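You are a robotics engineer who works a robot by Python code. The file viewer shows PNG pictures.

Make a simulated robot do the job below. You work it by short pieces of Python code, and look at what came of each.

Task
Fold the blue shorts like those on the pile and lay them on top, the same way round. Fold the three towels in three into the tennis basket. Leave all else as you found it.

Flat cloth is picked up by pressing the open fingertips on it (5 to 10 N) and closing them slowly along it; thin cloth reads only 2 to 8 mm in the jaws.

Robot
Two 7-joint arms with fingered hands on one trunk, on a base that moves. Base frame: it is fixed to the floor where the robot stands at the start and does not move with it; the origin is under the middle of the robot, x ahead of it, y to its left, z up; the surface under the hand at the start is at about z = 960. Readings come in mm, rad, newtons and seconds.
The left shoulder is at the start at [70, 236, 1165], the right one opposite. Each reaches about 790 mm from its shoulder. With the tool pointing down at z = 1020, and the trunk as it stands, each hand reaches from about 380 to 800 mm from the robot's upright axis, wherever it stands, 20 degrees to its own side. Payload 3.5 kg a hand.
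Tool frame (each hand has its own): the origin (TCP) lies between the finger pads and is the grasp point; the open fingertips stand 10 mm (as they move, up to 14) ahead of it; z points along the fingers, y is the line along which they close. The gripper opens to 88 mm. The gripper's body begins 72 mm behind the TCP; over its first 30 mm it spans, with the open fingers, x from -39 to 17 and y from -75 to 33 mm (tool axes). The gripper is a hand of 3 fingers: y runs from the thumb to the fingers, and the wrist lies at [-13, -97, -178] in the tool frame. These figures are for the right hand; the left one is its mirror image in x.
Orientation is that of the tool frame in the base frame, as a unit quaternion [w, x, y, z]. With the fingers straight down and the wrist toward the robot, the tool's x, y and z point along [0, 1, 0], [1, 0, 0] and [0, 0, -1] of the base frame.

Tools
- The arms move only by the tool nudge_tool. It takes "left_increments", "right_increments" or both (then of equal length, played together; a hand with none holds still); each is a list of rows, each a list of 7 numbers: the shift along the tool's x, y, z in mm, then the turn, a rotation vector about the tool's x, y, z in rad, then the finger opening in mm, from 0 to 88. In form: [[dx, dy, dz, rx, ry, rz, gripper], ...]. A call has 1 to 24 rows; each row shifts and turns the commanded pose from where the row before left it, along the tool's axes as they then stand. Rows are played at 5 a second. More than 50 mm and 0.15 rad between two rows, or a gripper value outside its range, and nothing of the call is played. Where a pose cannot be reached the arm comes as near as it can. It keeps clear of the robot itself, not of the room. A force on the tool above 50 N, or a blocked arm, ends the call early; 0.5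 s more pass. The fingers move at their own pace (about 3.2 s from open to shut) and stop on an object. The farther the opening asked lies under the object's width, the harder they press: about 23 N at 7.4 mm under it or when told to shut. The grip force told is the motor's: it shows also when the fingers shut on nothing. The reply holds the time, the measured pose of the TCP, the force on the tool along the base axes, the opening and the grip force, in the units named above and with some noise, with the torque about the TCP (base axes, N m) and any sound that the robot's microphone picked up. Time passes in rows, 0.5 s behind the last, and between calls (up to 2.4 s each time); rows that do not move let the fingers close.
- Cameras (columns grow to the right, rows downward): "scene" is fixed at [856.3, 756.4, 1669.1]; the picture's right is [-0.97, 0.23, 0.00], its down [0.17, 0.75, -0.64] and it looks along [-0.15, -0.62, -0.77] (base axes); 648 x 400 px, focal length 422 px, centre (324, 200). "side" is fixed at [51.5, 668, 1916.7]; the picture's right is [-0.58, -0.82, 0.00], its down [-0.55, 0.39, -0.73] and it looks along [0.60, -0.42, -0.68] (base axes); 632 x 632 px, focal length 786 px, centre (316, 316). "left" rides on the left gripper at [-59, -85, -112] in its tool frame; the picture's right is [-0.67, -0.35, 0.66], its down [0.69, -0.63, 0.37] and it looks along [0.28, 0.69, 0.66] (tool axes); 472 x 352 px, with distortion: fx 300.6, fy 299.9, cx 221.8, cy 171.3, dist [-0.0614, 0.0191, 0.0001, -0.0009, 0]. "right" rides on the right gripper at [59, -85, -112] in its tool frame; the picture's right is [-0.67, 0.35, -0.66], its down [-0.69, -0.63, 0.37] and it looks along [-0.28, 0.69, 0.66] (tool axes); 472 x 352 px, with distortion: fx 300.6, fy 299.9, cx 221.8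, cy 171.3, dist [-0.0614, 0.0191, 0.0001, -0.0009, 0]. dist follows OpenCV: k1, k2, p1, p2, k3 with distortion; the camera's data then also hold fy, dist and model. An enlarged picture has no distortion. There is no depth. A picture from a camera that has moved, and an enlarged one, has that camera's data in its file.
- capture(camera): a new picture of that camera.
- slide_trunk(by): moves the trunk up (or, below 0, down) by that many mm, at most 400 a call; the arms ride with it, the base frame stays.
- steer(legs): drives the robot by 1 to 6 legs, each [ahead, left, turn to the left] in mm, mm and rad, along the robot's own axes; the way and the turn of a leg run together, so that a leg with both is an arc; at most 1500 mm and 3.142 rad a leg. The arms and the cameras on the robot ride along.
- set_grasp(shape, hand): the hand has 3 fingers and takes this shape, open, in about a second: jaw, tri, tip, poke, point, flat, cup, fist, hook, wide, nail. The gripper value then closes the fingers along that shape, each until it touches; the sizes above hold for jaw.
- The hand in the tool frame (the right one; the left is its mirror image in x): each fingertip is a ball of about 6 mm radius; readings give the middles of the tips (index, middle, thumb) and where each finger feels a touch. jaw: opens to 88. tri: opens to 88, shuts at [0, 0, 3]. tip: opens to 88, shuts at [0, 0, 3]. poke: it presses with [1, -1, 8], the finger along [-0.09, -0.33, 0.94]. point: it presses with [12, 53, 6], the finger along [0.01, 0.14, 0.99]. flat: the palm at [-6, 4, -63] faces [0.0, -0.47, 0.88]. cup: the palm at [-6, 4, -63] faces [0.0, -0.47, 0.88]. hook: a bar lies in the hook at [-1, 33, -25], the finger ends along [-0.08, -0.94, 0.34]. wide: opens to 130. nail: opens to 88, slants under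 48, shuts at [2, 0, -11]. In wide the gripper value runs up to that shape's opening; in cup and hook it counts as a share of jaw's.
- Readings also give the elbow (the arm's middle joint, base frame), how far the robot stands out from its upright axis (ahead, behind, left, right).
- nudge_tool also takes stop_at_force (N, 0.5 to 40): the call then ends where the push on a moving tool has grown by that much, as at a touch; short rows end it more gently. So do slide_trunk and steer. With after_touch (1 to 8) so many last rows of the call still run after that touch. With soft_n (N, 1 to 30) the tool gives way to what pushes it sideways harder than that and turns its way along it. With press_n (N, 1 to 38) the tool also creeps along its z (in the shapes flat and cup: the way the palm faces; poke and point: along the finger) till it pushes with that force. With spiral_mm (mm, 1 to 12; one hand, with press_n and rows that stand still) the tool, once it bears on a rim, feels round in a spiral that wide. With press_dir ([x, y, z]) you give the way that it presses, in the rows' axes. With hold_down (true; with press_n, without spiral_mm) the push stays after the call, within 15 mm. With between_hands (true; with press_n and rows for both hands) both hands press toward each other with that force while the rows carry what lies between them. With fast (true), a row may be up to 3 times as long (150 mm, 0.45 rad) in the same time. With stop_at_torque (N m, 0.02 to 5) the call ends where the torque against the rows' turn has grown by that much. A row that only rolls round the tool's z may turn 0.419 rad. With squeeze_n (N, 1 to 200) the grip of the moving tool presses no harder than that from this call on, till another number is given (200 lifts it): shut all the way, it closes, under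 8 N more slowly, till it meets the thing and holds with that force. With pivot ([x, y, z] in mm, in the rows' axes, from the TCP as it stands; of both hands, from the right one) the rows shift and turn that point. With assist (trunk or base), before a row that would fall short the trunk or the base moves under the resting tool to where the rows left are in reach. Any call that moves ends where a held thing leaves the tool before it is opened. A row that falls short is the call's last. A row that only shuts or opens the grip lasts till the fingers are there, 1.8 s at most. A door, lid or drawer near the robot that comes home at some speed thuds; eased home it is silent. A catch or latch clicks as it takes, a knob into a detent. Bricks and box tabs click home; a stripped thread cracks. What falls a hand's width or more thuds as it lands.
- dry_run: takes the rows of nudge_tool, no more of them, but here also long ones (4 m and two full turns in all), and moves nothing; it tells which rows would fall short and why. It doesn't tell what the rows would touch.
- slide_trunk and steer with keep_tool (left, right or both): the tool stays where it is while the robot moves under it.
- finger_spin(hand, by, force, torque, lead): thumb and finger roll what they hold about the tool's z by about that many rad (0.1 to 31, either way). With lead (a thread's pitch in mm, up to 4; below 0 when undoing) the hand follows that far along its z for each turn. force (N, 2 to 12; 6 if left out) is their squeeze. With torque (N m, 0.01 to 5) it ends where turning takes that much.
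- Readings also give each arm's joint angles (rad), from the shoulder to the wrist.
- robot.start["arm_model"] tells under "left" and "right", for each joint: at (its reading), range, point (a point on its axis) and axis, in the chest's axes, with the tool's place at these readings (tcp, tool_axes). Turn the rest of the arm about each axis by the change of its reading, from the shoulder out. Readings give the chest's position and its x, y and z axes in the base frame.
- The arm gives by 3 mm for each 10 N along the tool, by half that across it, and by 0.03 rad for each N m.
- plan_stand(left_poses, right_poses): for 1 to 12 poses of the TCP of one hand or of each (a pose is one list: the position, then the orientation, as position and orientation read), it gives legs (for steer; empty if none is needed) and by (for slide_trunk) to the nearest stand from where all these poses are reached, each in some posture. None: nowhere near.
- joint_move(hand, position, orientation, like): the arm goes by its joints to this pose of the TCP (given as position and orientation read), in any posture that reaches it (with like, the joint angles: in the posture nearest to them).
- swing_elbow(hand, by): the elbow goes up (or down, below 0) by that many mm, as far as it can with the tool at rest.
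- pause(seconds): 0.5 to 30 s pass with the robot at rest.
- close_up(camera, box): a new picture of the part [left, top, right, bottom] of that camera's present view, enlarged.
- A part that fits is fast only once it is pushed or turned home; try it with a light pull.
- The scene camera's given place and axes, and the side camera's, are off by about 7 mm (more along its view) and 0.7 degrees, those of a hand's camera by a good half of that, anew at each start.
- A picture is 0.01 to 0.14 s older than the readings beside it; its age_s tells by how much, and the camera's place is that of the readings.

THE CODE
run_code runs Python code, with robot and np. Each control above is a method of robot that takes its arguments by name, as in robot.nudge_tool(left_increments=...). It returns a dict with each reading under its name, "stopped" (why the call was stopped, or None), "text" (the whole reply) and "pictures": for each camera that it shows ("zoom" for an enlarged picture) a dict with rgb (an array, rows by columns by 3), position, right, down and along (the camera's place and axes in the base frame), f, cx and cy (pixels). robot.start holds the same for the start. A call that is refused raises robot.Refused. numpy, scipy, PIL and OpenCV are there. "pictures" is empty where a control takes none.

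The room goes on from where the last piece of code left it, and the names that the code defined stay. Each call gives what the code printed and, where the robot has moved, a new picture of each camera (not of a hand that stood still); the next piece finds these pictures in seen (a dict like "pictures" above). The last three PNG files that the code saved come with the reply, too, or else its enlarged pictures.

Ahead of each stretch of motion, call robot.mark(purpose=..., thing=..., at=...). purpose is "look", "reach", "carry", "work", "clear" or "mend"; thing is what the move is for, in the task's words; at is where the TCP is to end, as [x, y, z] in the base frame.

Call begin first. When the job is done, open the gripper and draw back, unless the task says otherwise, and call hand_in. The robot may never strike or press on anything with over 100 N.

Request:
begin()

```text
The code runs in /workdir/runs/start0.
t: 0.0
left_position: [455.8, 294.2, 1160.3]
left_orientation: [0.0, 0.706, 0.708, -0.001]
left_wrist_force: [0.0, 0.0, 0.0]
left_moment: [0.0, 0.0, 0.0]
left_grip_width: 87.6
left_grip_force: 0.1
left_shape: jaw
left_fingertips: [[-4.9, 48.8, 1.9], [9.9, 50.1, 3.1], [0.8, -50.4, 0.6]]
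left_joint angles: [1.306, 1.583, -0.578, 2.098, 2.073, -1.838, 1.466]
left_elbow: [183.0, 508.0, 1232.0]
right_position: [531.9, -127.5, 1132.2]
right_orientation: [-0.001, 0.708, 0.706, 0.001]
right_wrist_force: [0.0, 0.0, 0.0]
right_moment: [0.0, 0.0, 0.0]
right_grip_width: 87.6
right_grip_force: 0.1
right_shape: jaw
right_fingertips: [[5.5, 49.5, 1.7], [-8.2, 49.3, 2.0], [0.1, -49.3, 1.2]]
right_joint angles: [1.984, 1.112, -1.422, 1.868, -2.227, 1.593, -2.368]
right_elbow: [295.0, -394.0, 1299.0]
trunk travel left (down, up): [-234.0, 221.0]
robot x, y, heading: [-4.5, 0.9, -0.002]
stands out: [600.0, 230.0, 580.0, 460.0]
chest position: [12.5, 0.8, 1157.2]
chest axes: [[0.9912, -0.0001, -0.1323], [0.0, 1.0, -0.0007], [0.1323, 0.0007, 0.9912]]
at 0 s; pictures: scene, right, left, side
```

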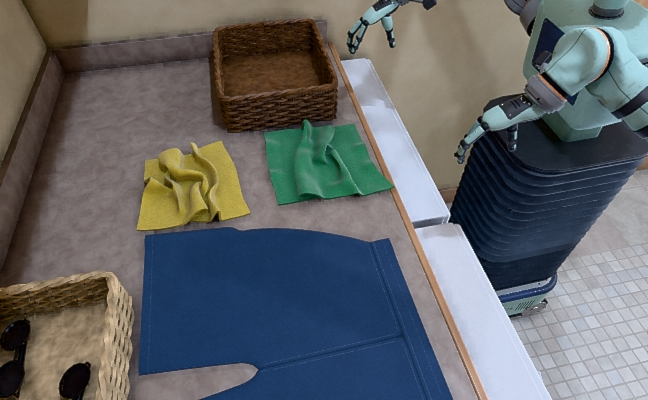

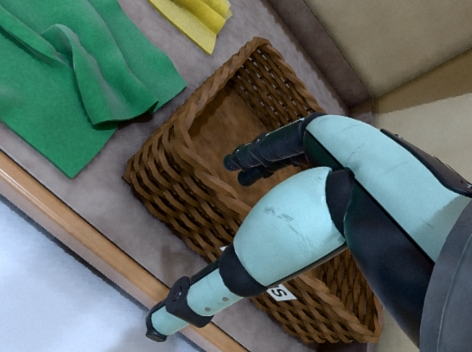

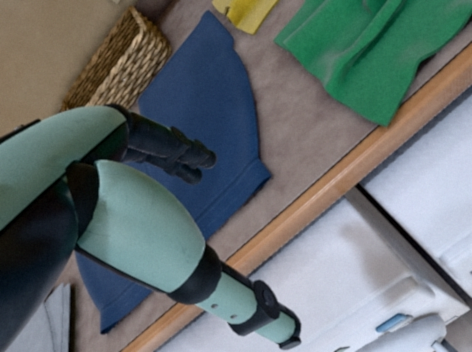

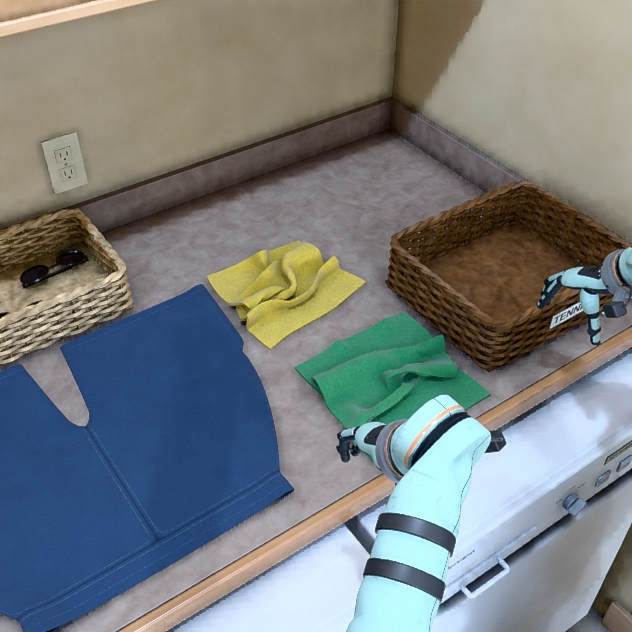

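```python
import numpy as np, cv2, json
from PIL import Image
print(robot.start.keys())
for k,v in robot.start['pictures'].items():
    print(k,{a:(b if a!='rgb' else b.shape) for a,b in v.items()})
print(robot.start['arm_model'])
print(robot.start['text'])
print([m for m in dir(robot) if not m.startswith('_')])
for k,v in robot.start['pictures'].items():
    if k in('left','scene','side'):
        im=Image.fromarray(v['rgb']); im=im.resize((im.width*2,im.height*2),Image.LANCZOS); im.save(f's0_{k}.png')
```

```text
dict_keys(['stopped', 'text', 't', 'left_position', 'left_orientation', 'left_wrist_force', 'left_moment', 'left_grip_width', 'left_grip_force', 'left_shape', 'left_fingertips', 'left_joint angles', 'left_elbow', 'right_position', 'right_orientation', 'right_wrist_force', 'right_moment', 'right_grip_width', 'right_grip_force', 'right_shape', 'right_fingertips', 'right_joint angles', 'right_elbow', 'trunk travel left (down, up)', 'robot x, y, heading', 'stands out', 'chest position', 'chest axes', 'pictures', 'arm_model'])
scene {'position': array([ 856.3,  756.4, 1669.1]), 'right': array([-0.9737,  0.2277,  0.    ]), 'down': array([ 0.1747,  0.7469, -0.6416]), 'along': array([-0.1461, -0.6248, -0.767 ]), 'f': 422.3, 'cx': 324.0, 'cy': 200.0, 'age_s': 0.077, 'rgb': (400, 648, 3)}
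right {'position': array([ 447.1,  -69.8, 1244.3]), 'right': array([ 0.3463, -0.6709,  0.6558]), 'down': array([-0.63  , -0.6843, -0.3673]), 'along': array([ 0.6951, -0.2859, -0.6596]), 'f': 300.6, 'cx': 221.8, 'cy': 171.3, 'fy': 299.9, 'dist': array([-0.0614,  0.0191,  0.0001, -0.0009,  0.    ]), 'model': 'radial', 'age_s': 0.025, 'rgb': (352, 472, 3)}
left {'position': array([ 371.3,  234.8, 1273.4]), 'right': array([-0.3473, -0.6723, -0.6538]), 'down': array([-0.631 ,  0.6833, -0.3674]), 'along': array([ 0.6937,  0.285 , -0.6615]), 'f': 300.6, 'cx': 221.8, 'cy': 171.3, 'fy': 299.9, 'dist': array([-0.0614,  0.0191,  0.0001, -0.0009,  0.    ]), 'model': 'radial', 'age_s': 0.041, 'rgb': (352, 472, 3)}
side {'position': array([  51.5,  668. , 1916.7]), 'right': array([-0.5778, -0.8162,  0.    ]), 'down': array([-0.5535,  0.3918, -0.735 ]), 'along': array([ 0.5999, -0.4246, -0.6781]), 'f': 785.9, 'cx': 316.0, 'cy': 316.0, 'age_s': 0.095, 'rgb': (632, 632, 3)}
{'left': {'at': [1.30586, 1.58266, -0.5784, 2.09876, 2.07345, -1.83853, 1.4652], 'range': [[-1.15192, 2.96706], [-0.40143, 2.56563], [-2.56563, 2.56563], [0.03491, 2.51327], [-2.86234, 2.86234], [-2.86234, 2.86234], [-3.00197, 3.00197]], 'point': [[36.4, 172.2, 1.0], [55.6, 235.3, 15.1], [80.3, 320.0, 34.4], [158.8, 507.7, 96.7], [220.7, 455.4, 148.1], [315.4, 305.3, 227.4], [354.1, 305.3, 188.3]], 'axis': [[0.001, -0.9551, -0.2961], [0.2591, -0.2858, 0.9226], [-0.2735, -0.9378, -0.2137], [0.634, -0.0087, -0.7733], [-0.487, 0.7722, -0.4081], [-0.9639, -0.0922, -0.2498], [-0.7031, -0.0006, 0.7111]], 'slides': [False, False, False, False, False, False, False], 'tcp': [435.2, 292.7, 64.1], 'tool_axes': [[-0.001, 1.0, -0.0002], [0.991, 0.001, 0.1336], [0.1336, -0.0001, -0.991]]}, 'right': {'at': [1.98426, 1.1116, -1.42262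, 1.86715, -2.22756, 1.59331, -2.36928], 'range': [[-1.15192, 2.96706], [-0.40143, 2.56563], [-2.56563, 2.56563], [0.03491, 2.51327], [-2.86234, 2.86234], [-2.86234, 2.86234], [-3.00197, 3.00197]], 'point': [[36.4, -173.8, 0.8], [54.6, -232.9, 27.4], [111.4, -288.2, 70.8], [261.2, -394.7, 177.9], [319.1, -320.8, 198.1], [394.3, -142.0, 209.1], [433.1, -141.9, 170.1]], 'axis': [[-0.0008, -0.9555, 0.2949], [0.4044, -0.27, -0.8738], [0.629, -0.6115, 0.4801], [-0.498, 0.1572, 0.8528], [0.3872, 0.9203, 0.0565], [-0.0751, 0.6229, -0.7787], [0.7045, 0.0007, -0.7097]], 'slides': [False, False, False, False, False, False, False], 'tcp': [514.5, -129.0, 46.1], 'tool_axes': [[0.0023, 1.0, 0.0032], [0.9908, -0.0027, 0.1355], [0.1355, 0.0029, -0.9908]]}}
t: 0.0
left_position: [455.8, 294.2, 1160.3]
left_orientation: [0.0, 0.706, 0.708, -0.001]
left_wrist_force: [0.0, 0.0, 0.0]
left_moment: [0.0, 0.0, 0.0]
left_grip_width: 87.6
left_grip_force: 0.1
left_shape: jaw
left_fingertips: [[-4.9, 48.8, 1.9], [9.9, 50.1, 3.1], [0.8, -50.4, 0.6]]
left_joint angles: [1.306, 1.583, -0.578, 2.098, 2.073, -1.838, 1.466]
left_elbow: [183.0, 508.0, 1232.0]
right_position: [531.9, -127.5, 1132.2]
right_orientation: [-0.001, 0.708, 0.706, 0.001]
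right_wrist_force: [0.0, 0.0, 0.0]
right_moment: [0.0, 0.0, 0.0]
right_grip_width: 87.6
right_grip_force: 0.1
right_shape: jaw
right_fingertips: [[5.5, 49.5, 1.7], [-8.2, 49.3, 2.0], [0.1, -49.3, 1.2]]
right_joint angles: [1.984, 1.112, -1.422, 1.868, -2.227, 1.593, -2.368]
right_elbow: [295.0, -394.0, 1299.0]
trunk travel left (down, up): [-234.0, 221.0]
robot x, y, heading: [-4.5, 0.9, -0.002]
stands out: [600.0, 230.0, 580.0, 460.0]
chest position: [12.5, 0.8, 1157.2]
chest axes: [[0.9912, -0.0001, -0.1323], [0.0, 1.0, -0.0007], [0.1323, 0.0007, 0.9912]]
['Refused', 'start']
at 0 s; pictures: s0_scene.png, s0_left.png, s0_side.png
```

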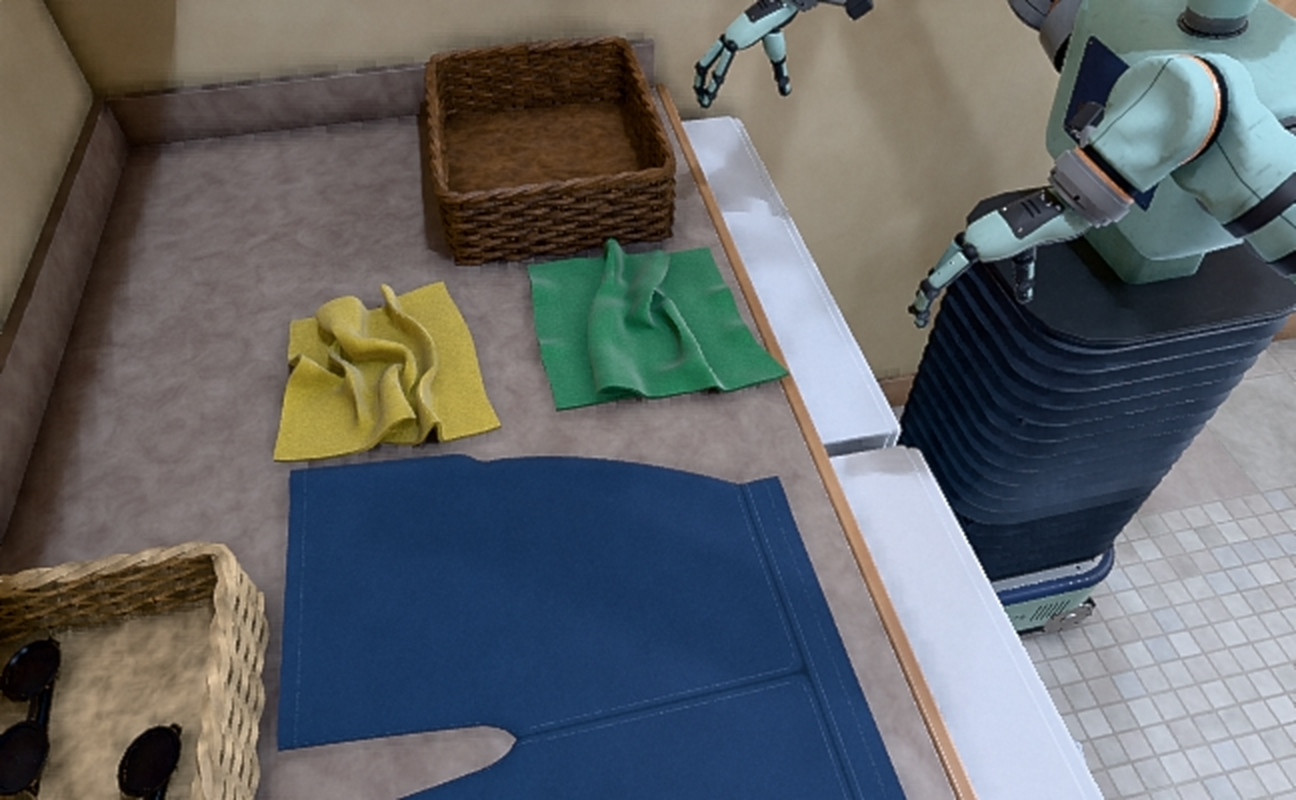

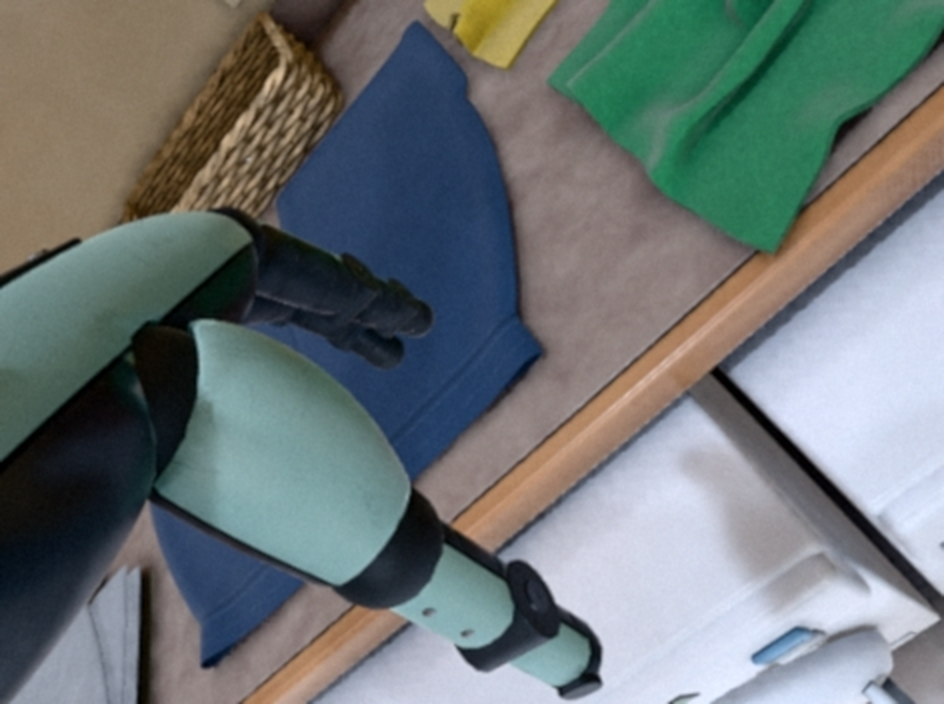

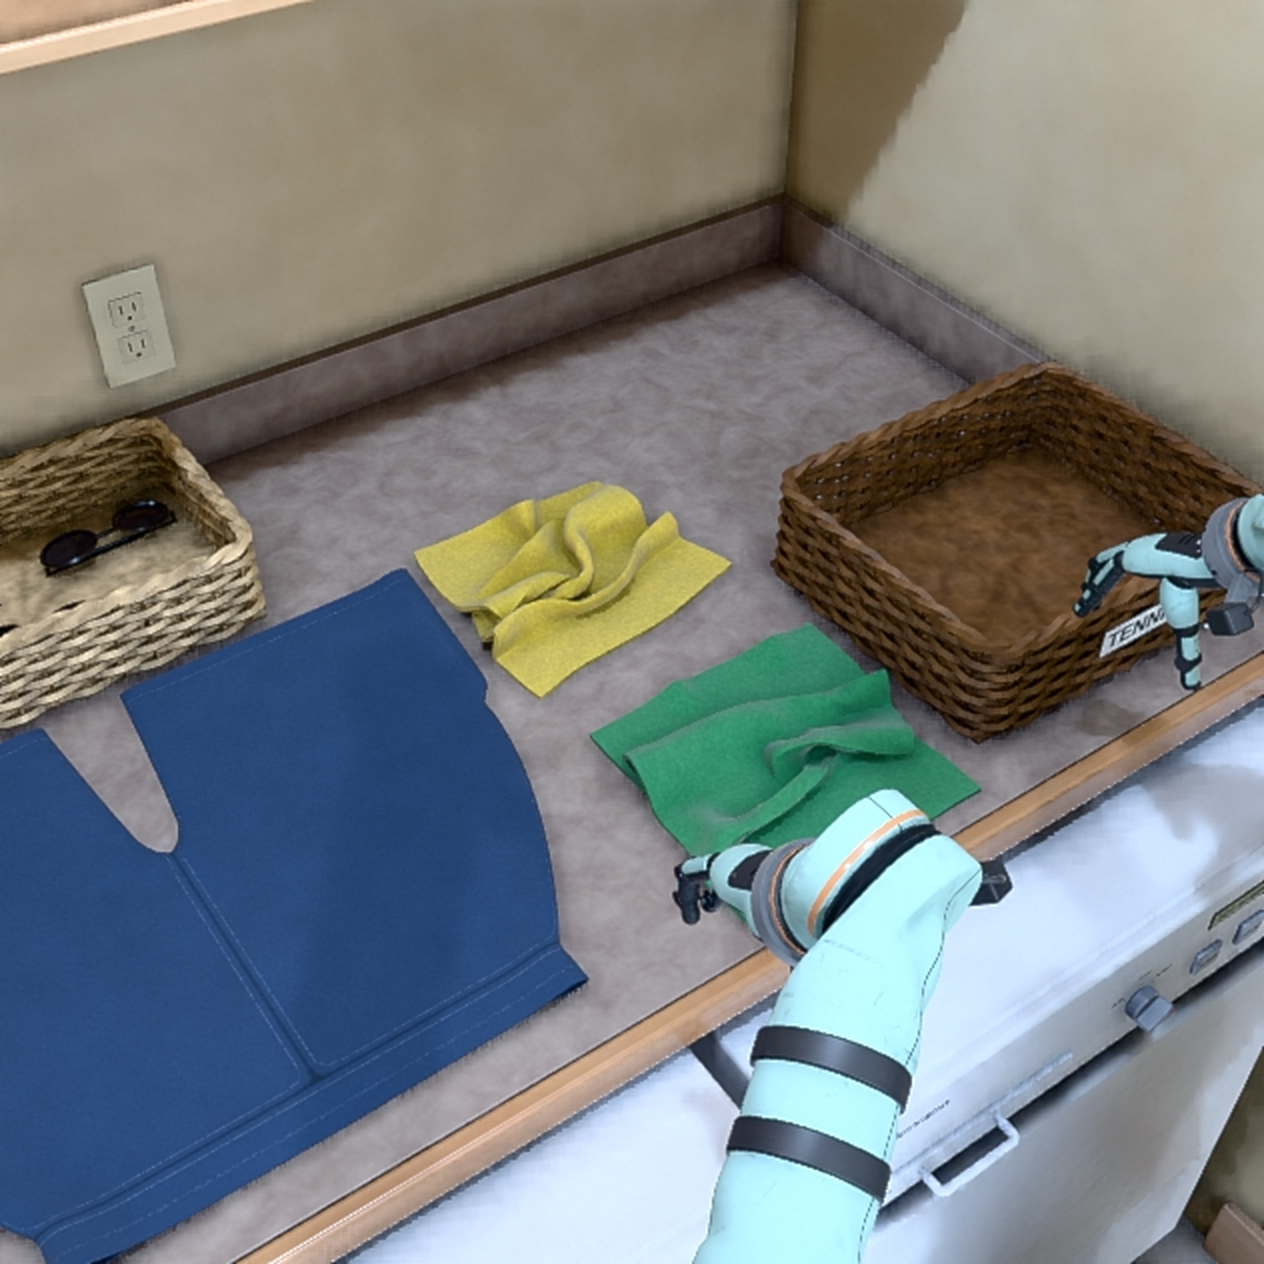

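```python
from scipy.spatial.transform import Rotation as Rot
def ray(c,u,v):
    x=(u-c['cx'])/c['f']; y=(v-c['cy'])/c.get('fy',c['f'])
    if 'dist' in c and c['dist'] is not None:
        K=np.array([[c['f'],0,c['cx']],[0,c.get('fy',c['f']),c['cy']],[0,0,1]])
        x,y=cv2.undistortPoints(np.array([[[u,v]]],float),K,np.array(c['dist'],float))[0,0]
    d=x*np.array(c['right'])+y*np.array(c['down'])+np.array(c['along'])
    return np.array(c['position'],float),d/np.linalg.norm(d)
def bp(c,u,v,z=960):
    o,d=ray(c,u,v); return o+d*(z-o[2])/d[2]
def proj(c,P):
    P=np.asarray(P,float); q=P-np.array(c['position'])
    X=q@np.array(c['right']);Y=q@np.array(c['down']);Z=q@np.array(c['along'])
    x=X/Z;y=Y/Z
    ok=Z>1
    if 'dist' in c and c['dist'] is not None:
        k1,k2,p1,p2,k3=c['dist']; r2=x*x+y*y
        ok=ok&(r2<1.6)
        f=1+k1*r2+k2*r2*r2+k3*r2**3
        x,y=x*f+2*p1*x*y+p2*(r2+2*x*x),y*f+p1*(r2+2*y*y)+2*p2*x*y
    u=c['f']*x+c['cx'];v=c.get('fy',c['f'])*y+c['cy']
    return np.stack([np.where(ok,u,-1e4),np.where(ok,v,-1e4)],-1)
def tri(obs):
    A=np.zeros((3,3));b=np.zeros(3)
    rs=[ray(*o) for o in obs]
    for o,d in rs:
        M=np.eye(3)-np.outer(d,d);A+=M;b+=M@o
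    P=np.linalg.solve(A,b)
    return P,[float(np.linalg.norm(np.cross(P-o,d))) for o,d in rs]
def ortho(c,x0,x1,y0,y1,z=960,s=1.0,grid=50):
    # picture: up = +x, left = +y
    xs=np.arange(x1,x0,-1/s); ys=np.arange(y1,y0,-1/s)
    X,Y=np.meshgrid(xs,ys,indexing='ij')
    uv=proj(c,np.stack([X,Y,np.full_like(X,z)],-1)).astype(np.float32)
    im=cv2.remap(c['rgb'],uv[...,0],uv[...,1],cv2.INTER_CUBIC)
    if grid:
        ov=im.copy()
        for x in range(int(np.ceil(x0/grid)*grid),int(x1)+1,grid):
            r=int(round((x1-x)*s)); cv2.line(ov,(0,r),(im.shape[1],r),(255,255,255),1)
        for y in range(int(np.ceil(y0/grid)*grid),int(y1)+1,grid):
            r=int(round((y1-y)*s)); cv2.line(ov,(r,0),(r,im.shape[0]),(255,255,255),1)
        im=cv2.addWeighted(im,0.8,ov,0.2,0)
        for x in range(int(np.ceil(x0/grid)*grid),int(x1)+1,grid):
            r=int(round((x1-x)*s)); cv2.putText(im,str(x),(2,r-2),cv2.FONT_HERSHEY_SIMPLEX,0.4,(255,60,60),1,cv2.LINE_AA)
        for y in range(int(np.ceil(y0/grid)*grid),int(y1)+1,grid):
            r=int(round((y1-y)*s)); cv2.putText(im,str(y),(r+2,12),cv2.FONT_HERSHEY_SIMPLEX,0.4,(255,60,60),1,cv2.LINE_AA)
    return im
def save(im,n): Image.fromarray(im).save(n)
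P0=robot.start['pictures']
for k in ('scene','side','left'):
    save(ortho(P0[k],350,1300,-450,1300,s=0.8,grid=100),f'o_{k}.png')
sc,sd=P0['scene'],P0['side']
for n,a,b in [('yel a',(444/2,282/2),(730/2,564/2)),('yel b',(500/2,427/2),(541/2,696/2)),('yel c',(274/2,460/2),(415/2,552/2)),('gr a',(528/2,265/2),(812/2,625/2)),('gr b',(557/2,409/2),(590/2,736/2)),('gr c',(710/2,248/2),(980/2,790/2)),('sh a',(779/2,477/2),(587/2,980/2)),('sh b',(290/2,470/2),(405/2,569/2)),('sh c',(279/2,749/2),(121/2,694/2)),('crotch',(516/2,740/2),(170/2,853/2))]:
    print(n,tri([(sc,*a),(sd,*b)]),bp(sc,*a).round(),bp(sd,*b).round())
```

```text
yel a (array([923.53329436, -63.05382963, 959.43079089]), [1.434294201447977, 1.4342942014478588]) [924. -64. 960.] [922. -61. 960.]
yel b (array([883.36495886, 175.23870991, 953.37606755]), [1.0052770144294678, 1.005277014429463]) [883. 179. 960.] [877. 180. 960.]
yel c (array([1116.854908  ,  167.38414652,  954.34998347]), [2.082472559777438, 2.082472559777153]) [1116.  169.  960.] [1108.  172.  960.]
gr a (array([817.42848101, -75.22424961, 954.96126956]), [2.0313718216059846, 2.0313718216059002]) [818. -72. 960.] [812. -69. 960.]
gr b (array([819.45477114, 166.68121257, 954.36066637]), [2.140670857258447, 2.1406708572584265]) [820. 169. 960.] [813. 172. 960.]
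gr c (array([583.72653367, -55.60053479, 955.96678524]), [0.48446410724473477, 0.48446410724491434]) [585. -52. 960.] [581. -52. 960.]
sh a (array([614.39227002, 308.97380254, 959.15017327]), [0.8599961794140963, 0.859996179414071]) [615. 309. 960.] [613. 310. 960.]
sh b (array([1098.81243797,  187.58287855,  956.76606962]), [3.1762601849713517, 3.176260184971307]) [1099.  186.  960.] [1092.  192.  960.]
sh c (array([1100.34993603,  469.17520694,  949.89241668]), [2.308384700871476, 2.308384700871407]) [1098.  471.  960.] [1088.  473.  960.]
crotch (array([909.53932545, 505.6144219 , 948.71456166]), [1.8909113690913049, 1.8909113690915023]) [909. 508. 960.] [899. 509. 960.]
at 0 s; pictures: o_scene.png, o_side.png, o_left.png
```

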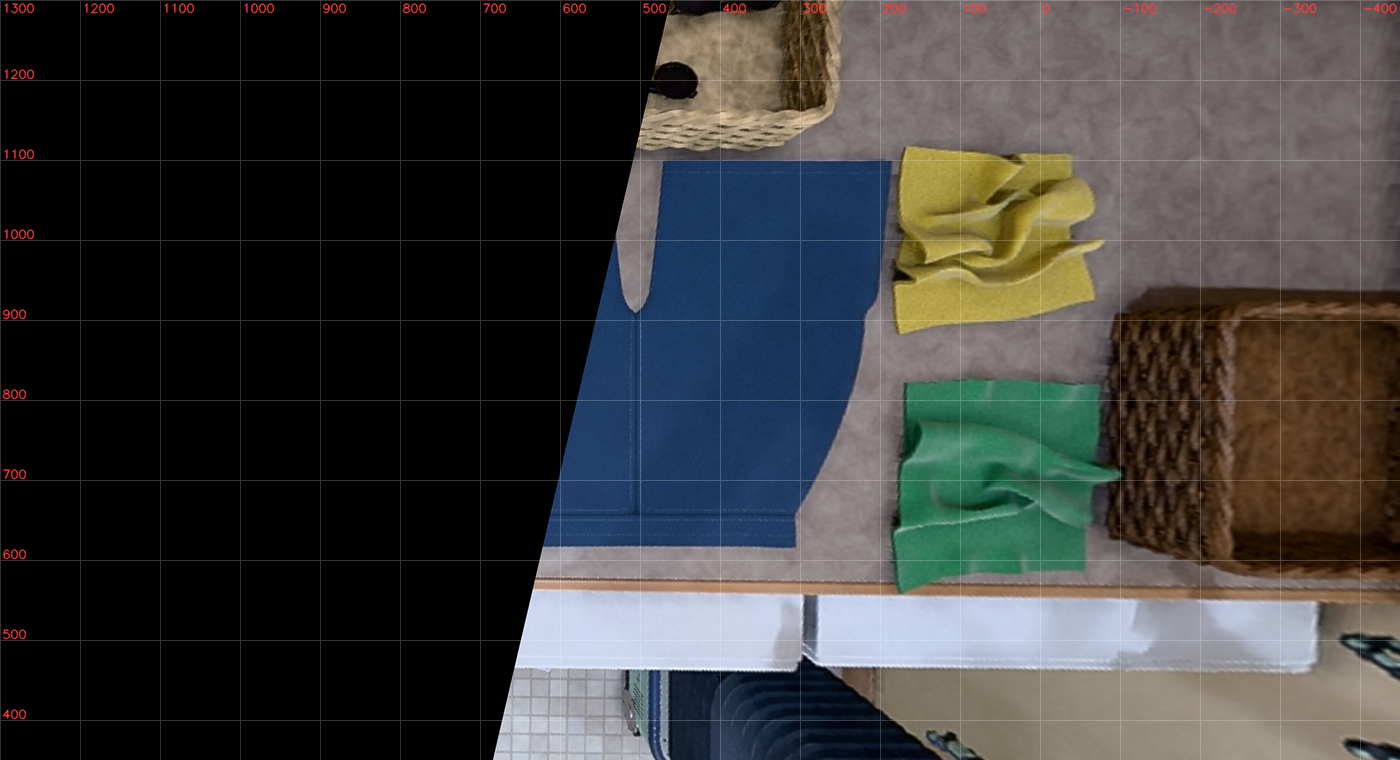

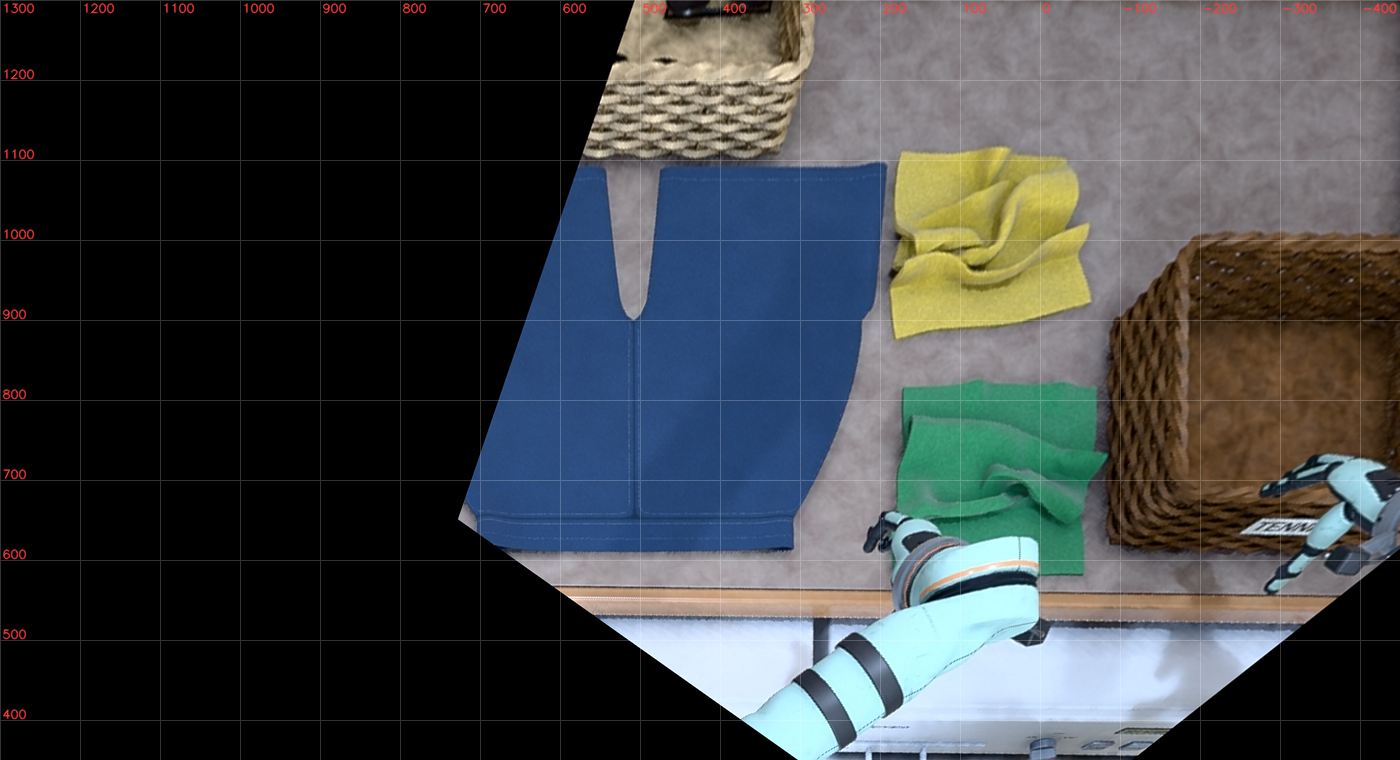

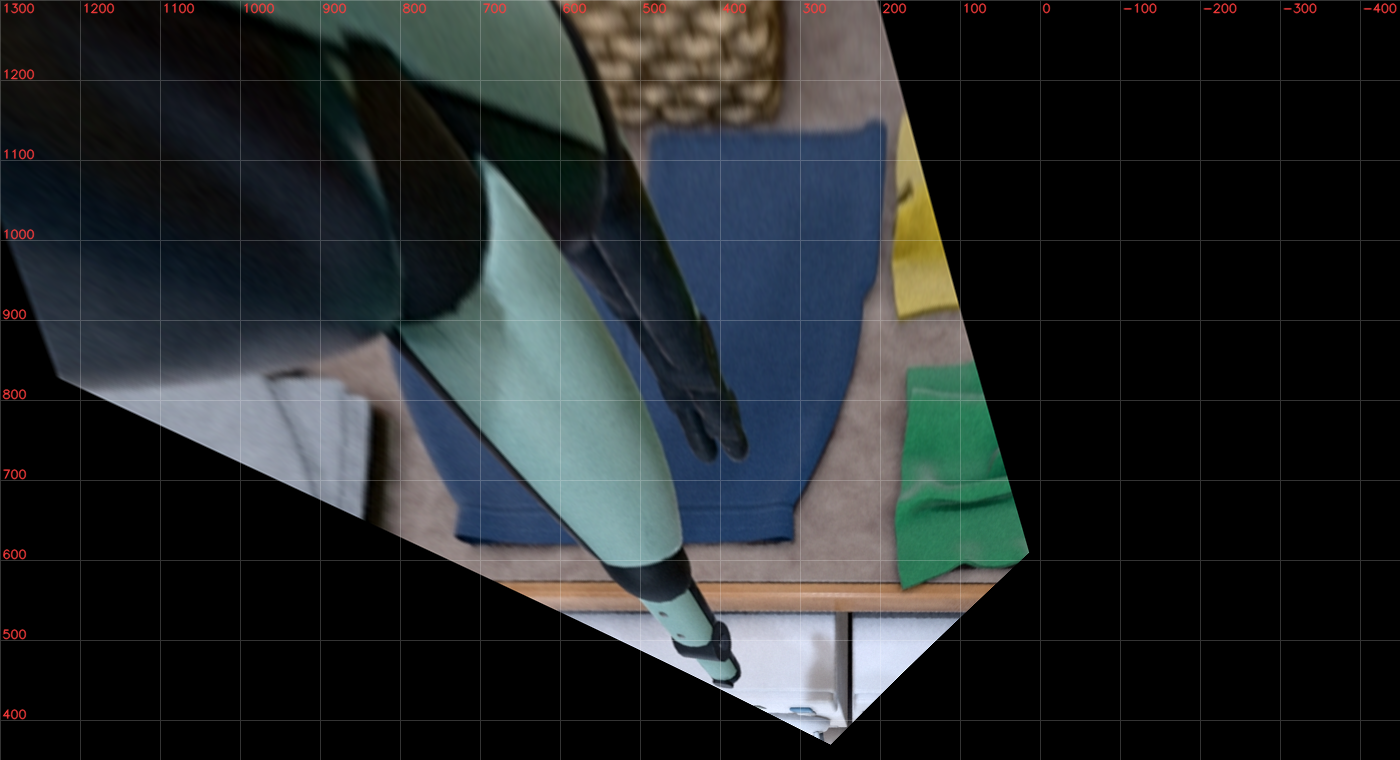

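```python
r=robot.close_up(camera='side',box=[190,210,400,370]); z1=r['pictures']['zoom']; save(z1['rgb'],'z1.png'); print({a:(b if a!='rgb' else b.shape) for a,b in z1.items()})
r=robot.close_up(camera='scene',box=[120,100,410,250]); z2=r['pictures']['zoom']; save(z2['rgb'],'z2.png')
r=robot.close_up(camera='left',box=[0,240,150,352]); z3=r['pictures']['zoom']; save(z3['rgb'],'z3.png')
print(r['text'])
for n,a,b in [('washer gap',(897/2,437/2),(745/2,1105/2))]:
    print(n,tri([(sc,*a),(sd,*b)]))
```

```text
{'position': array([  51.5,  668. , 1916.7]), 'right': array([-0.5778, -0.8162,  0.    ]), 'down': array([-0.5535,  0.3918, -0.735 ]), 'along': array([ 0.5999, -0.4246, -0.6781]), 'f': 2365.2, 'cx': 379.2, 'cy': 394.2, 'age_s': 0.095, 'rgb': (632, 632, 3)}
2.94 times; it has an f, cx and cy of its own
washer gap (array([471.43678232, 278.27769707, 950.01980336]), [2.8995883870237957, 2.8995883870237944])
at 0 s; pictures: z1.png, z2.png, z3.png
```

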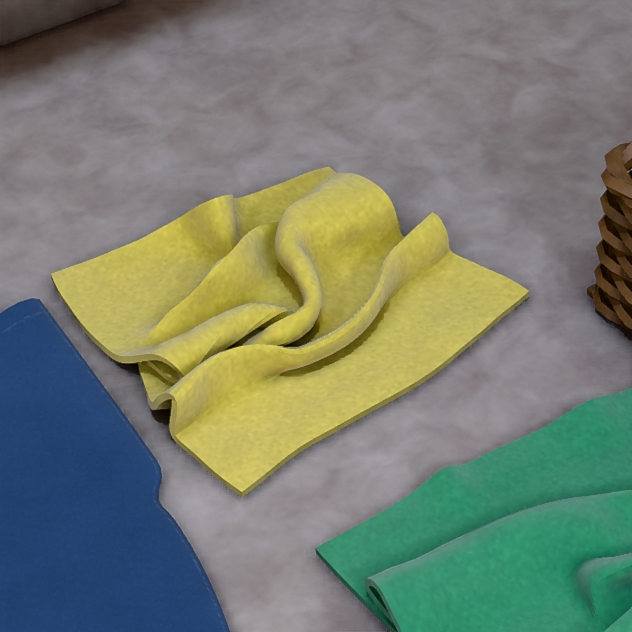

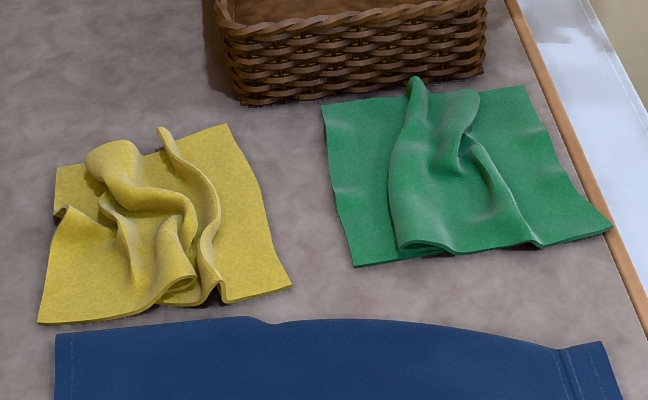

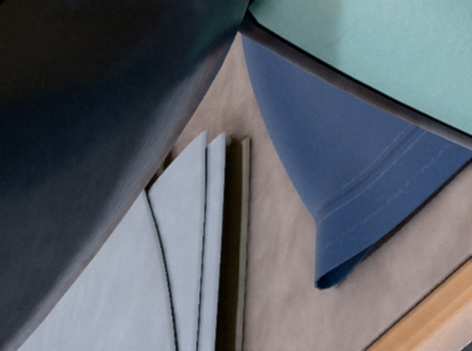

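```python
def q2R(q): return Rot.from_quat([q[1],q[2],q[3],q[0]]).as_matrix()
def R2q(R):
    q=Rot.from_matrix(R).as_quat(); return [float(q[3]),float(q[0]),float(q[1]),float(q[2])]
RD=np.array([[0,1,0],[1,0,0],[0,0,-1.]]).T
def ori(yaw=0,pitch=0,roll=0):
    # yaw about base z (deg); pitch>0: fingers tilt away (toward tool +y); roll about tool y
    return Rot.from_euler('z',yaw,degrees=True).as_matrix()@RD@Rot.from_euler('x',-pitch,degrees=True).as_matrix()@Rot.from_euler('y',roll,degrees=True).as_matrix()
print(ori(0,30))
for x in (800,900,950,1000,1050,1090):
  for p in (0,30):
    try:
        r=robot.plan_stand(left_poses=[[x,236,965]+R2q(ori(0,p))])
        print(x,p,r['text'])
    except Exception as e: print(x,p,'ERR',e)
print(r)
```

```text
[[ 0.         0.8660254  0.5      ]
 [ 1.         0.         0.       ]
 [ 0.         0.5       -0.8660254]]
800 0 legs: [[150.0, 0.0, 0.0]]
by: -100.0
800 30 legs: [[75.0, 0.0, 0.0]]
by: -100.0
900 0 legs: [[75.0, 150.0, 0.0], [0.0, 0.0, -1.047]]
by: -100.0
900 30 legs: [[150.0, 0.0, 0.0]]
by: -100.0
950 0 legs: [[150.0, 225.0, 0.0], [0.0, 0.0, -1.571]]
by: 0.0
950 30 legs: [[75.0, 75.0, 0.0], [0.0, 0.0, -0.524]]
by: -200.0
1000 0 legs: [[150.0, 300.0, 0.0], [0.0, 0.0, -1.571]]
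by: 0.0
1000 30 legs: [[75.0, 75.0, 0.0], [0.0, 0.0, -0.524]]
by: -200.0
1050 0 legs: None
by: None
1050 30 legs: [[150.0, 300.0, 0.0], [0.0, 0.0, -1.571]]
by: -100.0
1090 0 legs: None
by: None
1090 30 legs: [[150.0, 300.0, 0.0], [0.0, 0.0, -1.571]]
by: 0.0
{'stopped': None, 'text': 'legs: [[150.0, 300.0, 0.0], [0.0, 0.0, -1.571]]\nby: 0.0', 'legs': [[150.0, 300.0, 0.0], [0.0, 0.0, -1.571]], 'by': 0.0, 'pictures': {}}
at 0 s; pictures: scene, side
```

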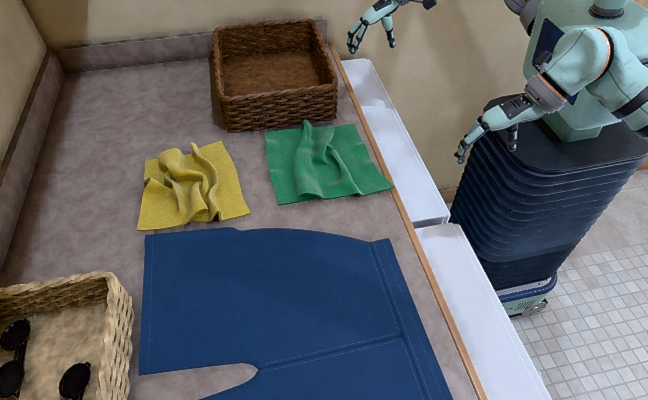

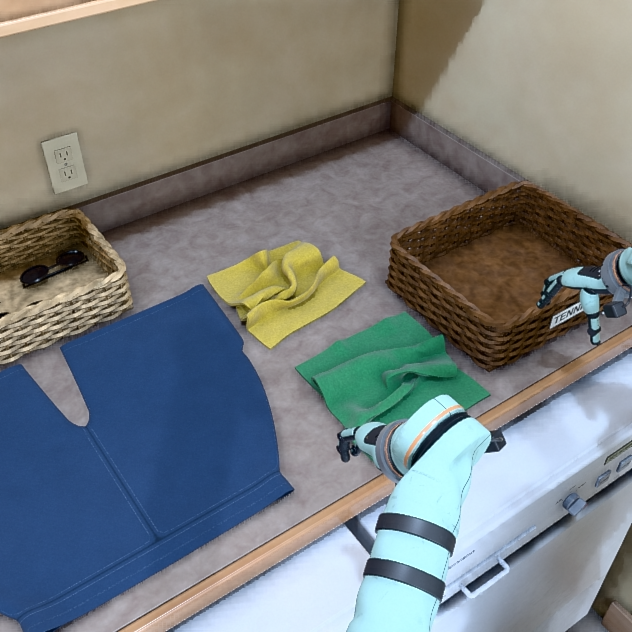

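```python
S={}
def upd(r):
    for k,v in r.items():
        if k not in('pictures','text'): S[k]=v
    return r
upd(robot.start)
def pose(h): return np.array(S[h+'_position'],float), q2R(S[h+'_orientation'])
def brief(r):
    upd(r)
    print('t',r.get('t'),'stopped:',r.get('stopped'))
    for h in('left','right'):
        if h+'_position' in r:
            R=q2R(r[h+'_orientation'])
            print(' ',h,r[h+'_position'],'y',R[:,1].round(2),'z',R[:,2].round(2),'F',r[h+'_wrist_force'],'w',r[h+'_grip_width'],'gf',r[h+'_grip_force'],'elbow',r[h+'_elbow'])
    print('  base',r.get('robot x, y, heading'),'chest',r.get('chest position'),'trunk',r.get('trunk travel left (down, up)'))
    known=set(robot.start.keys())
    for k in r:
        if k not in known: print('  ',k,':',r[k])
    return r
robot.mark(purpose='reach',thing='blue shorts',at=[536,794,1160])
r=brief(robot.steer(legs=[[80,500,0]]))
print(r['text'])
```

```text
t 3.5 stopped: None
  left [537.9, 795.4, 1160.1] y [ 1. -0. -0.] z [-0. -0. -1.] F [0.5, 0.6, -0.4] w 87.6 gf 0.0 elbow [265.0, 1009.0, 1232.0]
  right [613.5, 373.7, 1132.3] y [ 1. -0. -0.] z [-0.  0. -1.] F [0.2, -2.1, 0.5] w 87.6 gf 0.1 elbow [376.0, 107.0, 1299.0]
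  base [84.5, 502.7, -0.002] chest [94.1, 502.5, 1157.2] trunk [-234.0, 221.0]
t: 3.5
left_position: [537.9, 795.4, 1160.1]
left_orientation: [0.0, 0.707, 0.707, -0.002]
left_wrist_force: [0.5, 0.6, -0.4]
left_moment: [0.02, -0.01, 0.01]
left_grip_width: 87.6
left_grip_force: 0.0
left_shape: jaw
left_fingertips: [[-4.9, 48.8, 1.9], [9.9, 50.1, 3.1], [0.8, -50.4, 0.6]]
left_joint angles: [1.307, 1.581, -0.579, 2.096, 2.075, -1.84, 1.464]
left_elbow: [265.0, 1009.0, 1232.0]
right_position: [613.5, 373.7, 1132.3]
right_orientation: [-0.001, 0.708, 0.706, -0.001]
right_wrist_force: [0.2, -2.1, 0.5]
right_moment: [0.28, 0.04, 0.23]
right_grip_width: 87.6
right_grip_force: 0.1
right_shape: jaw
right_fingertips: [[5.5, 49.5, 1.7], [-8.2, 49.3, 2.0], [0.1, -49.3, 1.2]]
right_joint angles: [1.984, 1.11, -1.422, 1.866, -2.227, 1.593, -2.37]
right_elbow: [376.0, 107.0, 1299.0]
trunk travel left (down, up): [-234.0, 221.0]
robot x, y, heading: [84.5, 502.7, -0.002]
stands out: [600.0, 240.0, 580.0, 460.0]
chest position: [94.1, 502.5, 1157.2]
chest axes: [[0.9912, -0.0014, -0.1326], [0.0012, 1.0, -0.0016], [0.1326, 0.0014, 0.9912]]
at 3 s; pictures: scene, right, left, side
```

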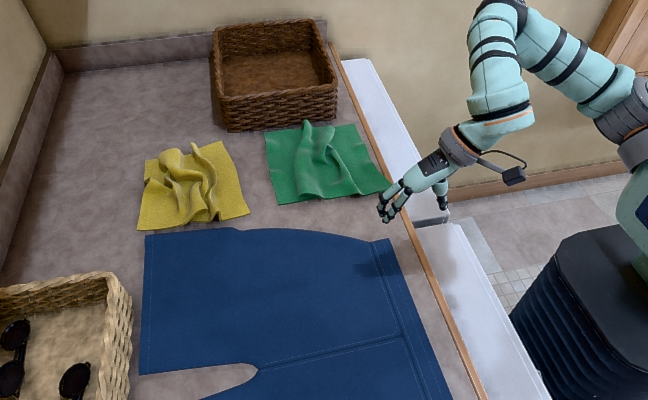

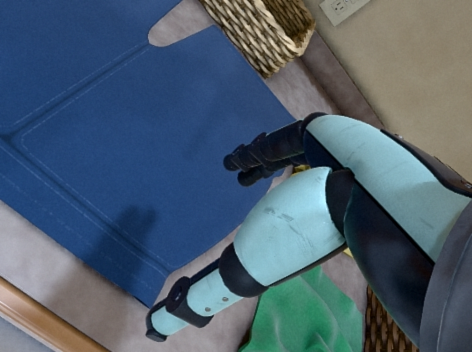

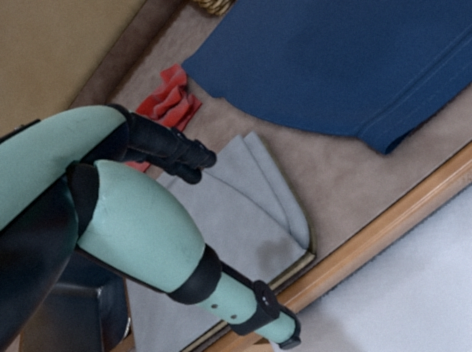

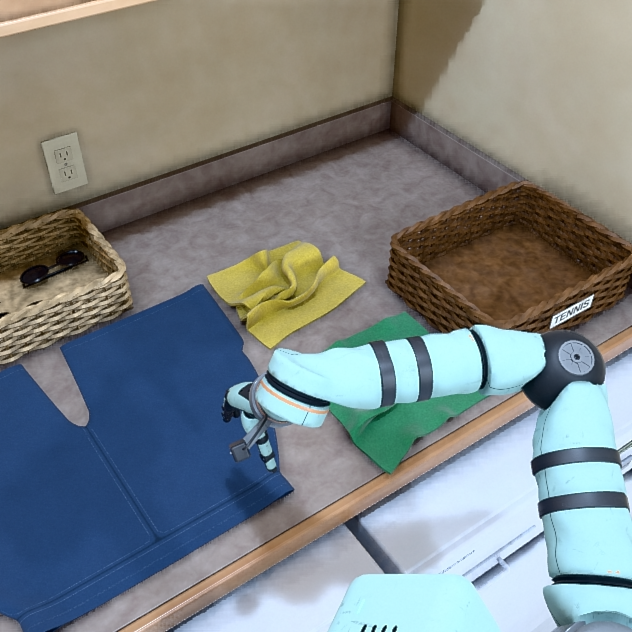

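```python
P1=dict(seen)
save(ortho(P1['left'],450,1350,400,1500,s=1,grid=100),'o_left.png')
def zoom(cam,box,name=None,up=2):
    r=robot.close_up(camera=cam,box=box); z=r['pictures']['zoom']
    if name:
        im=Image.fromarray(z['rgb']); im.resize((im.width*up,im.height*up),Image.LANCZOS).save(name)
    return z
z1=zoom('left',[150,110,350,300],'z1.png')
z2=zoom('left',[40,220,300,352],'z2.png')
```

```text
at 3 s; pictures: o_left.png, z1.png, z2.png
```

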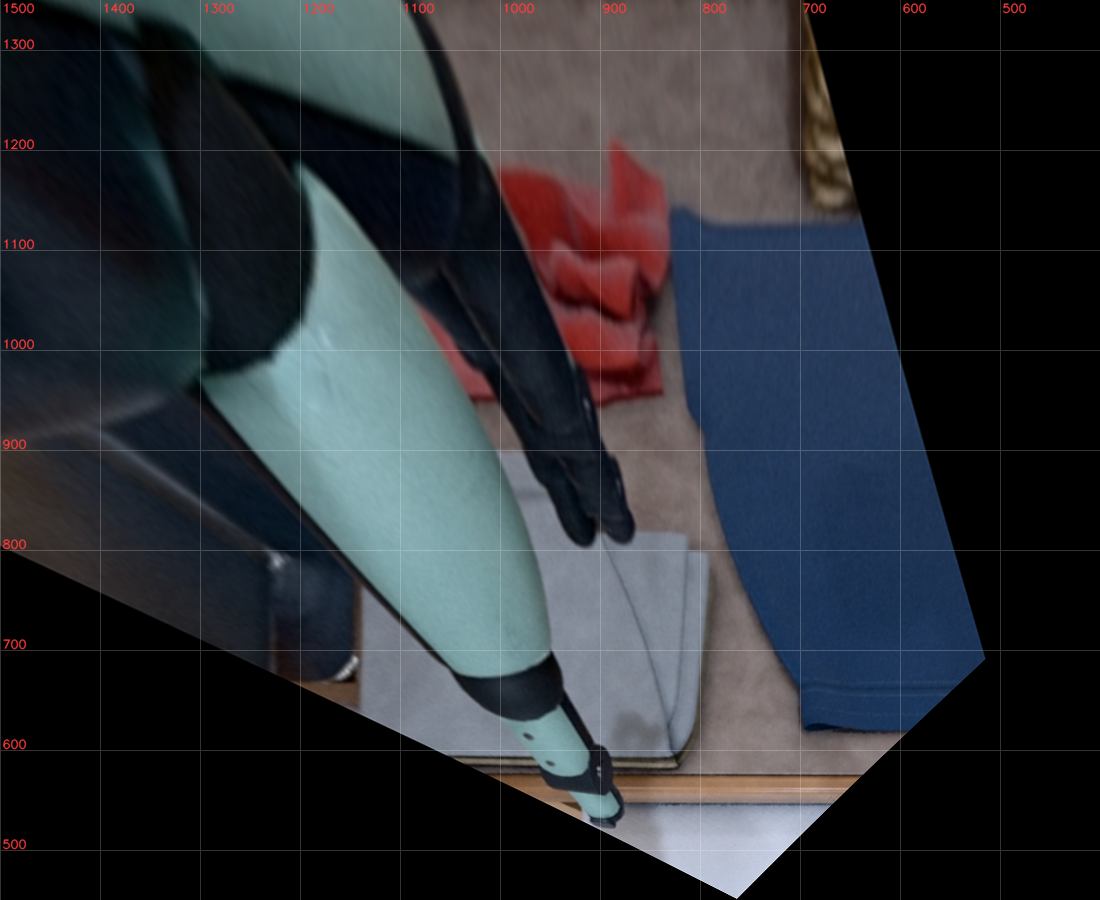

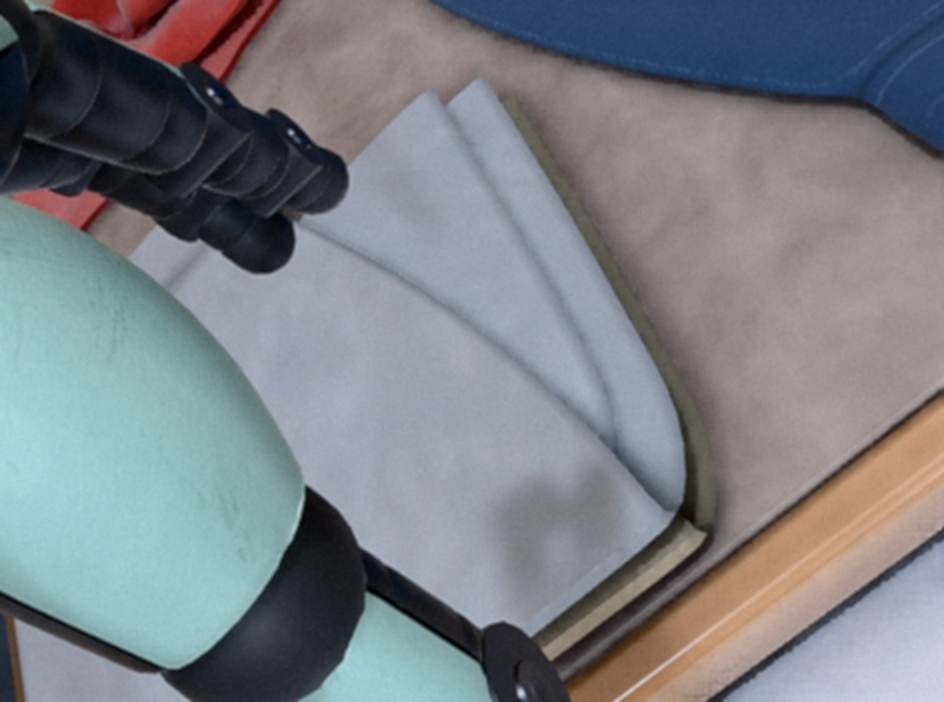

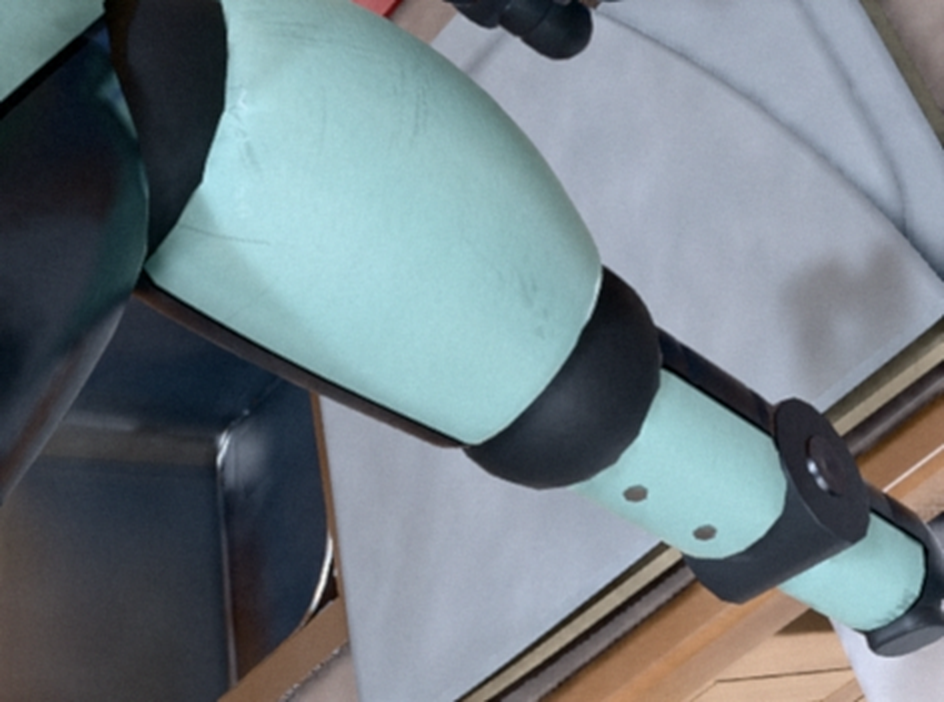

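```python
CAM={}
for h in('left','right'):
    p,R=pose(h); c=P1[h]
    CAM[h]=dict(pos=R.T@(c['position']-p),right=R.T@c['right'],down=R.T@c['down'],along=R.T@c['along'])
def vcam(h,p,R):
    c=dict(P1[h]); m=CAM[h]
    c.update(position=np.array(p)+R@m['pos'],right=R@m['right'],down=R@m['down'],along=R@m['along']); return c
mask=np.zeros((352,472),np.uint8)
cv2.fillPoly(mask,[np.array([[0,135],[110,102],[135,112],[220,150],[200,185],[170,185],[205,240],[305,320],[290,352],[170,300],[80,250],[20,352],[0,352]])],255)
dm=cv2.distanceTransform(np.pad(255-mask,1),cv2.DIST_L2,3)[1:-1,1:-1]
def clear(h,p,R,pts):
    uv=proj(vcam(h,p,R),pts); out=[]
    for u,v in uv:
        if h=='right': u=443.6-u
        out.append(dm[int(v),int(u)] if 0<=u<472 and 0<=v<352 else -1)
    return np.array(out)
pts=np.array([[590,800,985],[590,1110,985],[860,800,985],[860,1110,985],[950,1080,960],[1150,850,960],[1150,1080,960]])
best=[]
for x in range(500,701,40):
 for y in range(790,1051,40):
  for z in (1160,1200,1240,1280):
   for yaw in (0,10,20,30,40):
    for pit in (0,-10,-20):
      c=clear('left',[x,y,z],ori(yaw,pit),pts)
      if c.min()>4: best.append((np.linalg.norm(np.array([x,y,z])-pose('left')[0])+3*yaw+3*abs(pit),x,y,z,yaw,pit,c.min()))
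best.sort(); print(best[:12])
```

```text
[(np.float64(196.70983870958236), 620, 870, 1240, 20, 0, np.float32(4.1079)), (np.float64(209.37730751355787), 620, 830, 1280, 20, 0, np.float32(4.775)), (np.float64(231.69285703275366), 500, 990, 1280, 0, 0, np.float32(6.4322))]
at 3 s; pictures: none, as the robot has not moved
```

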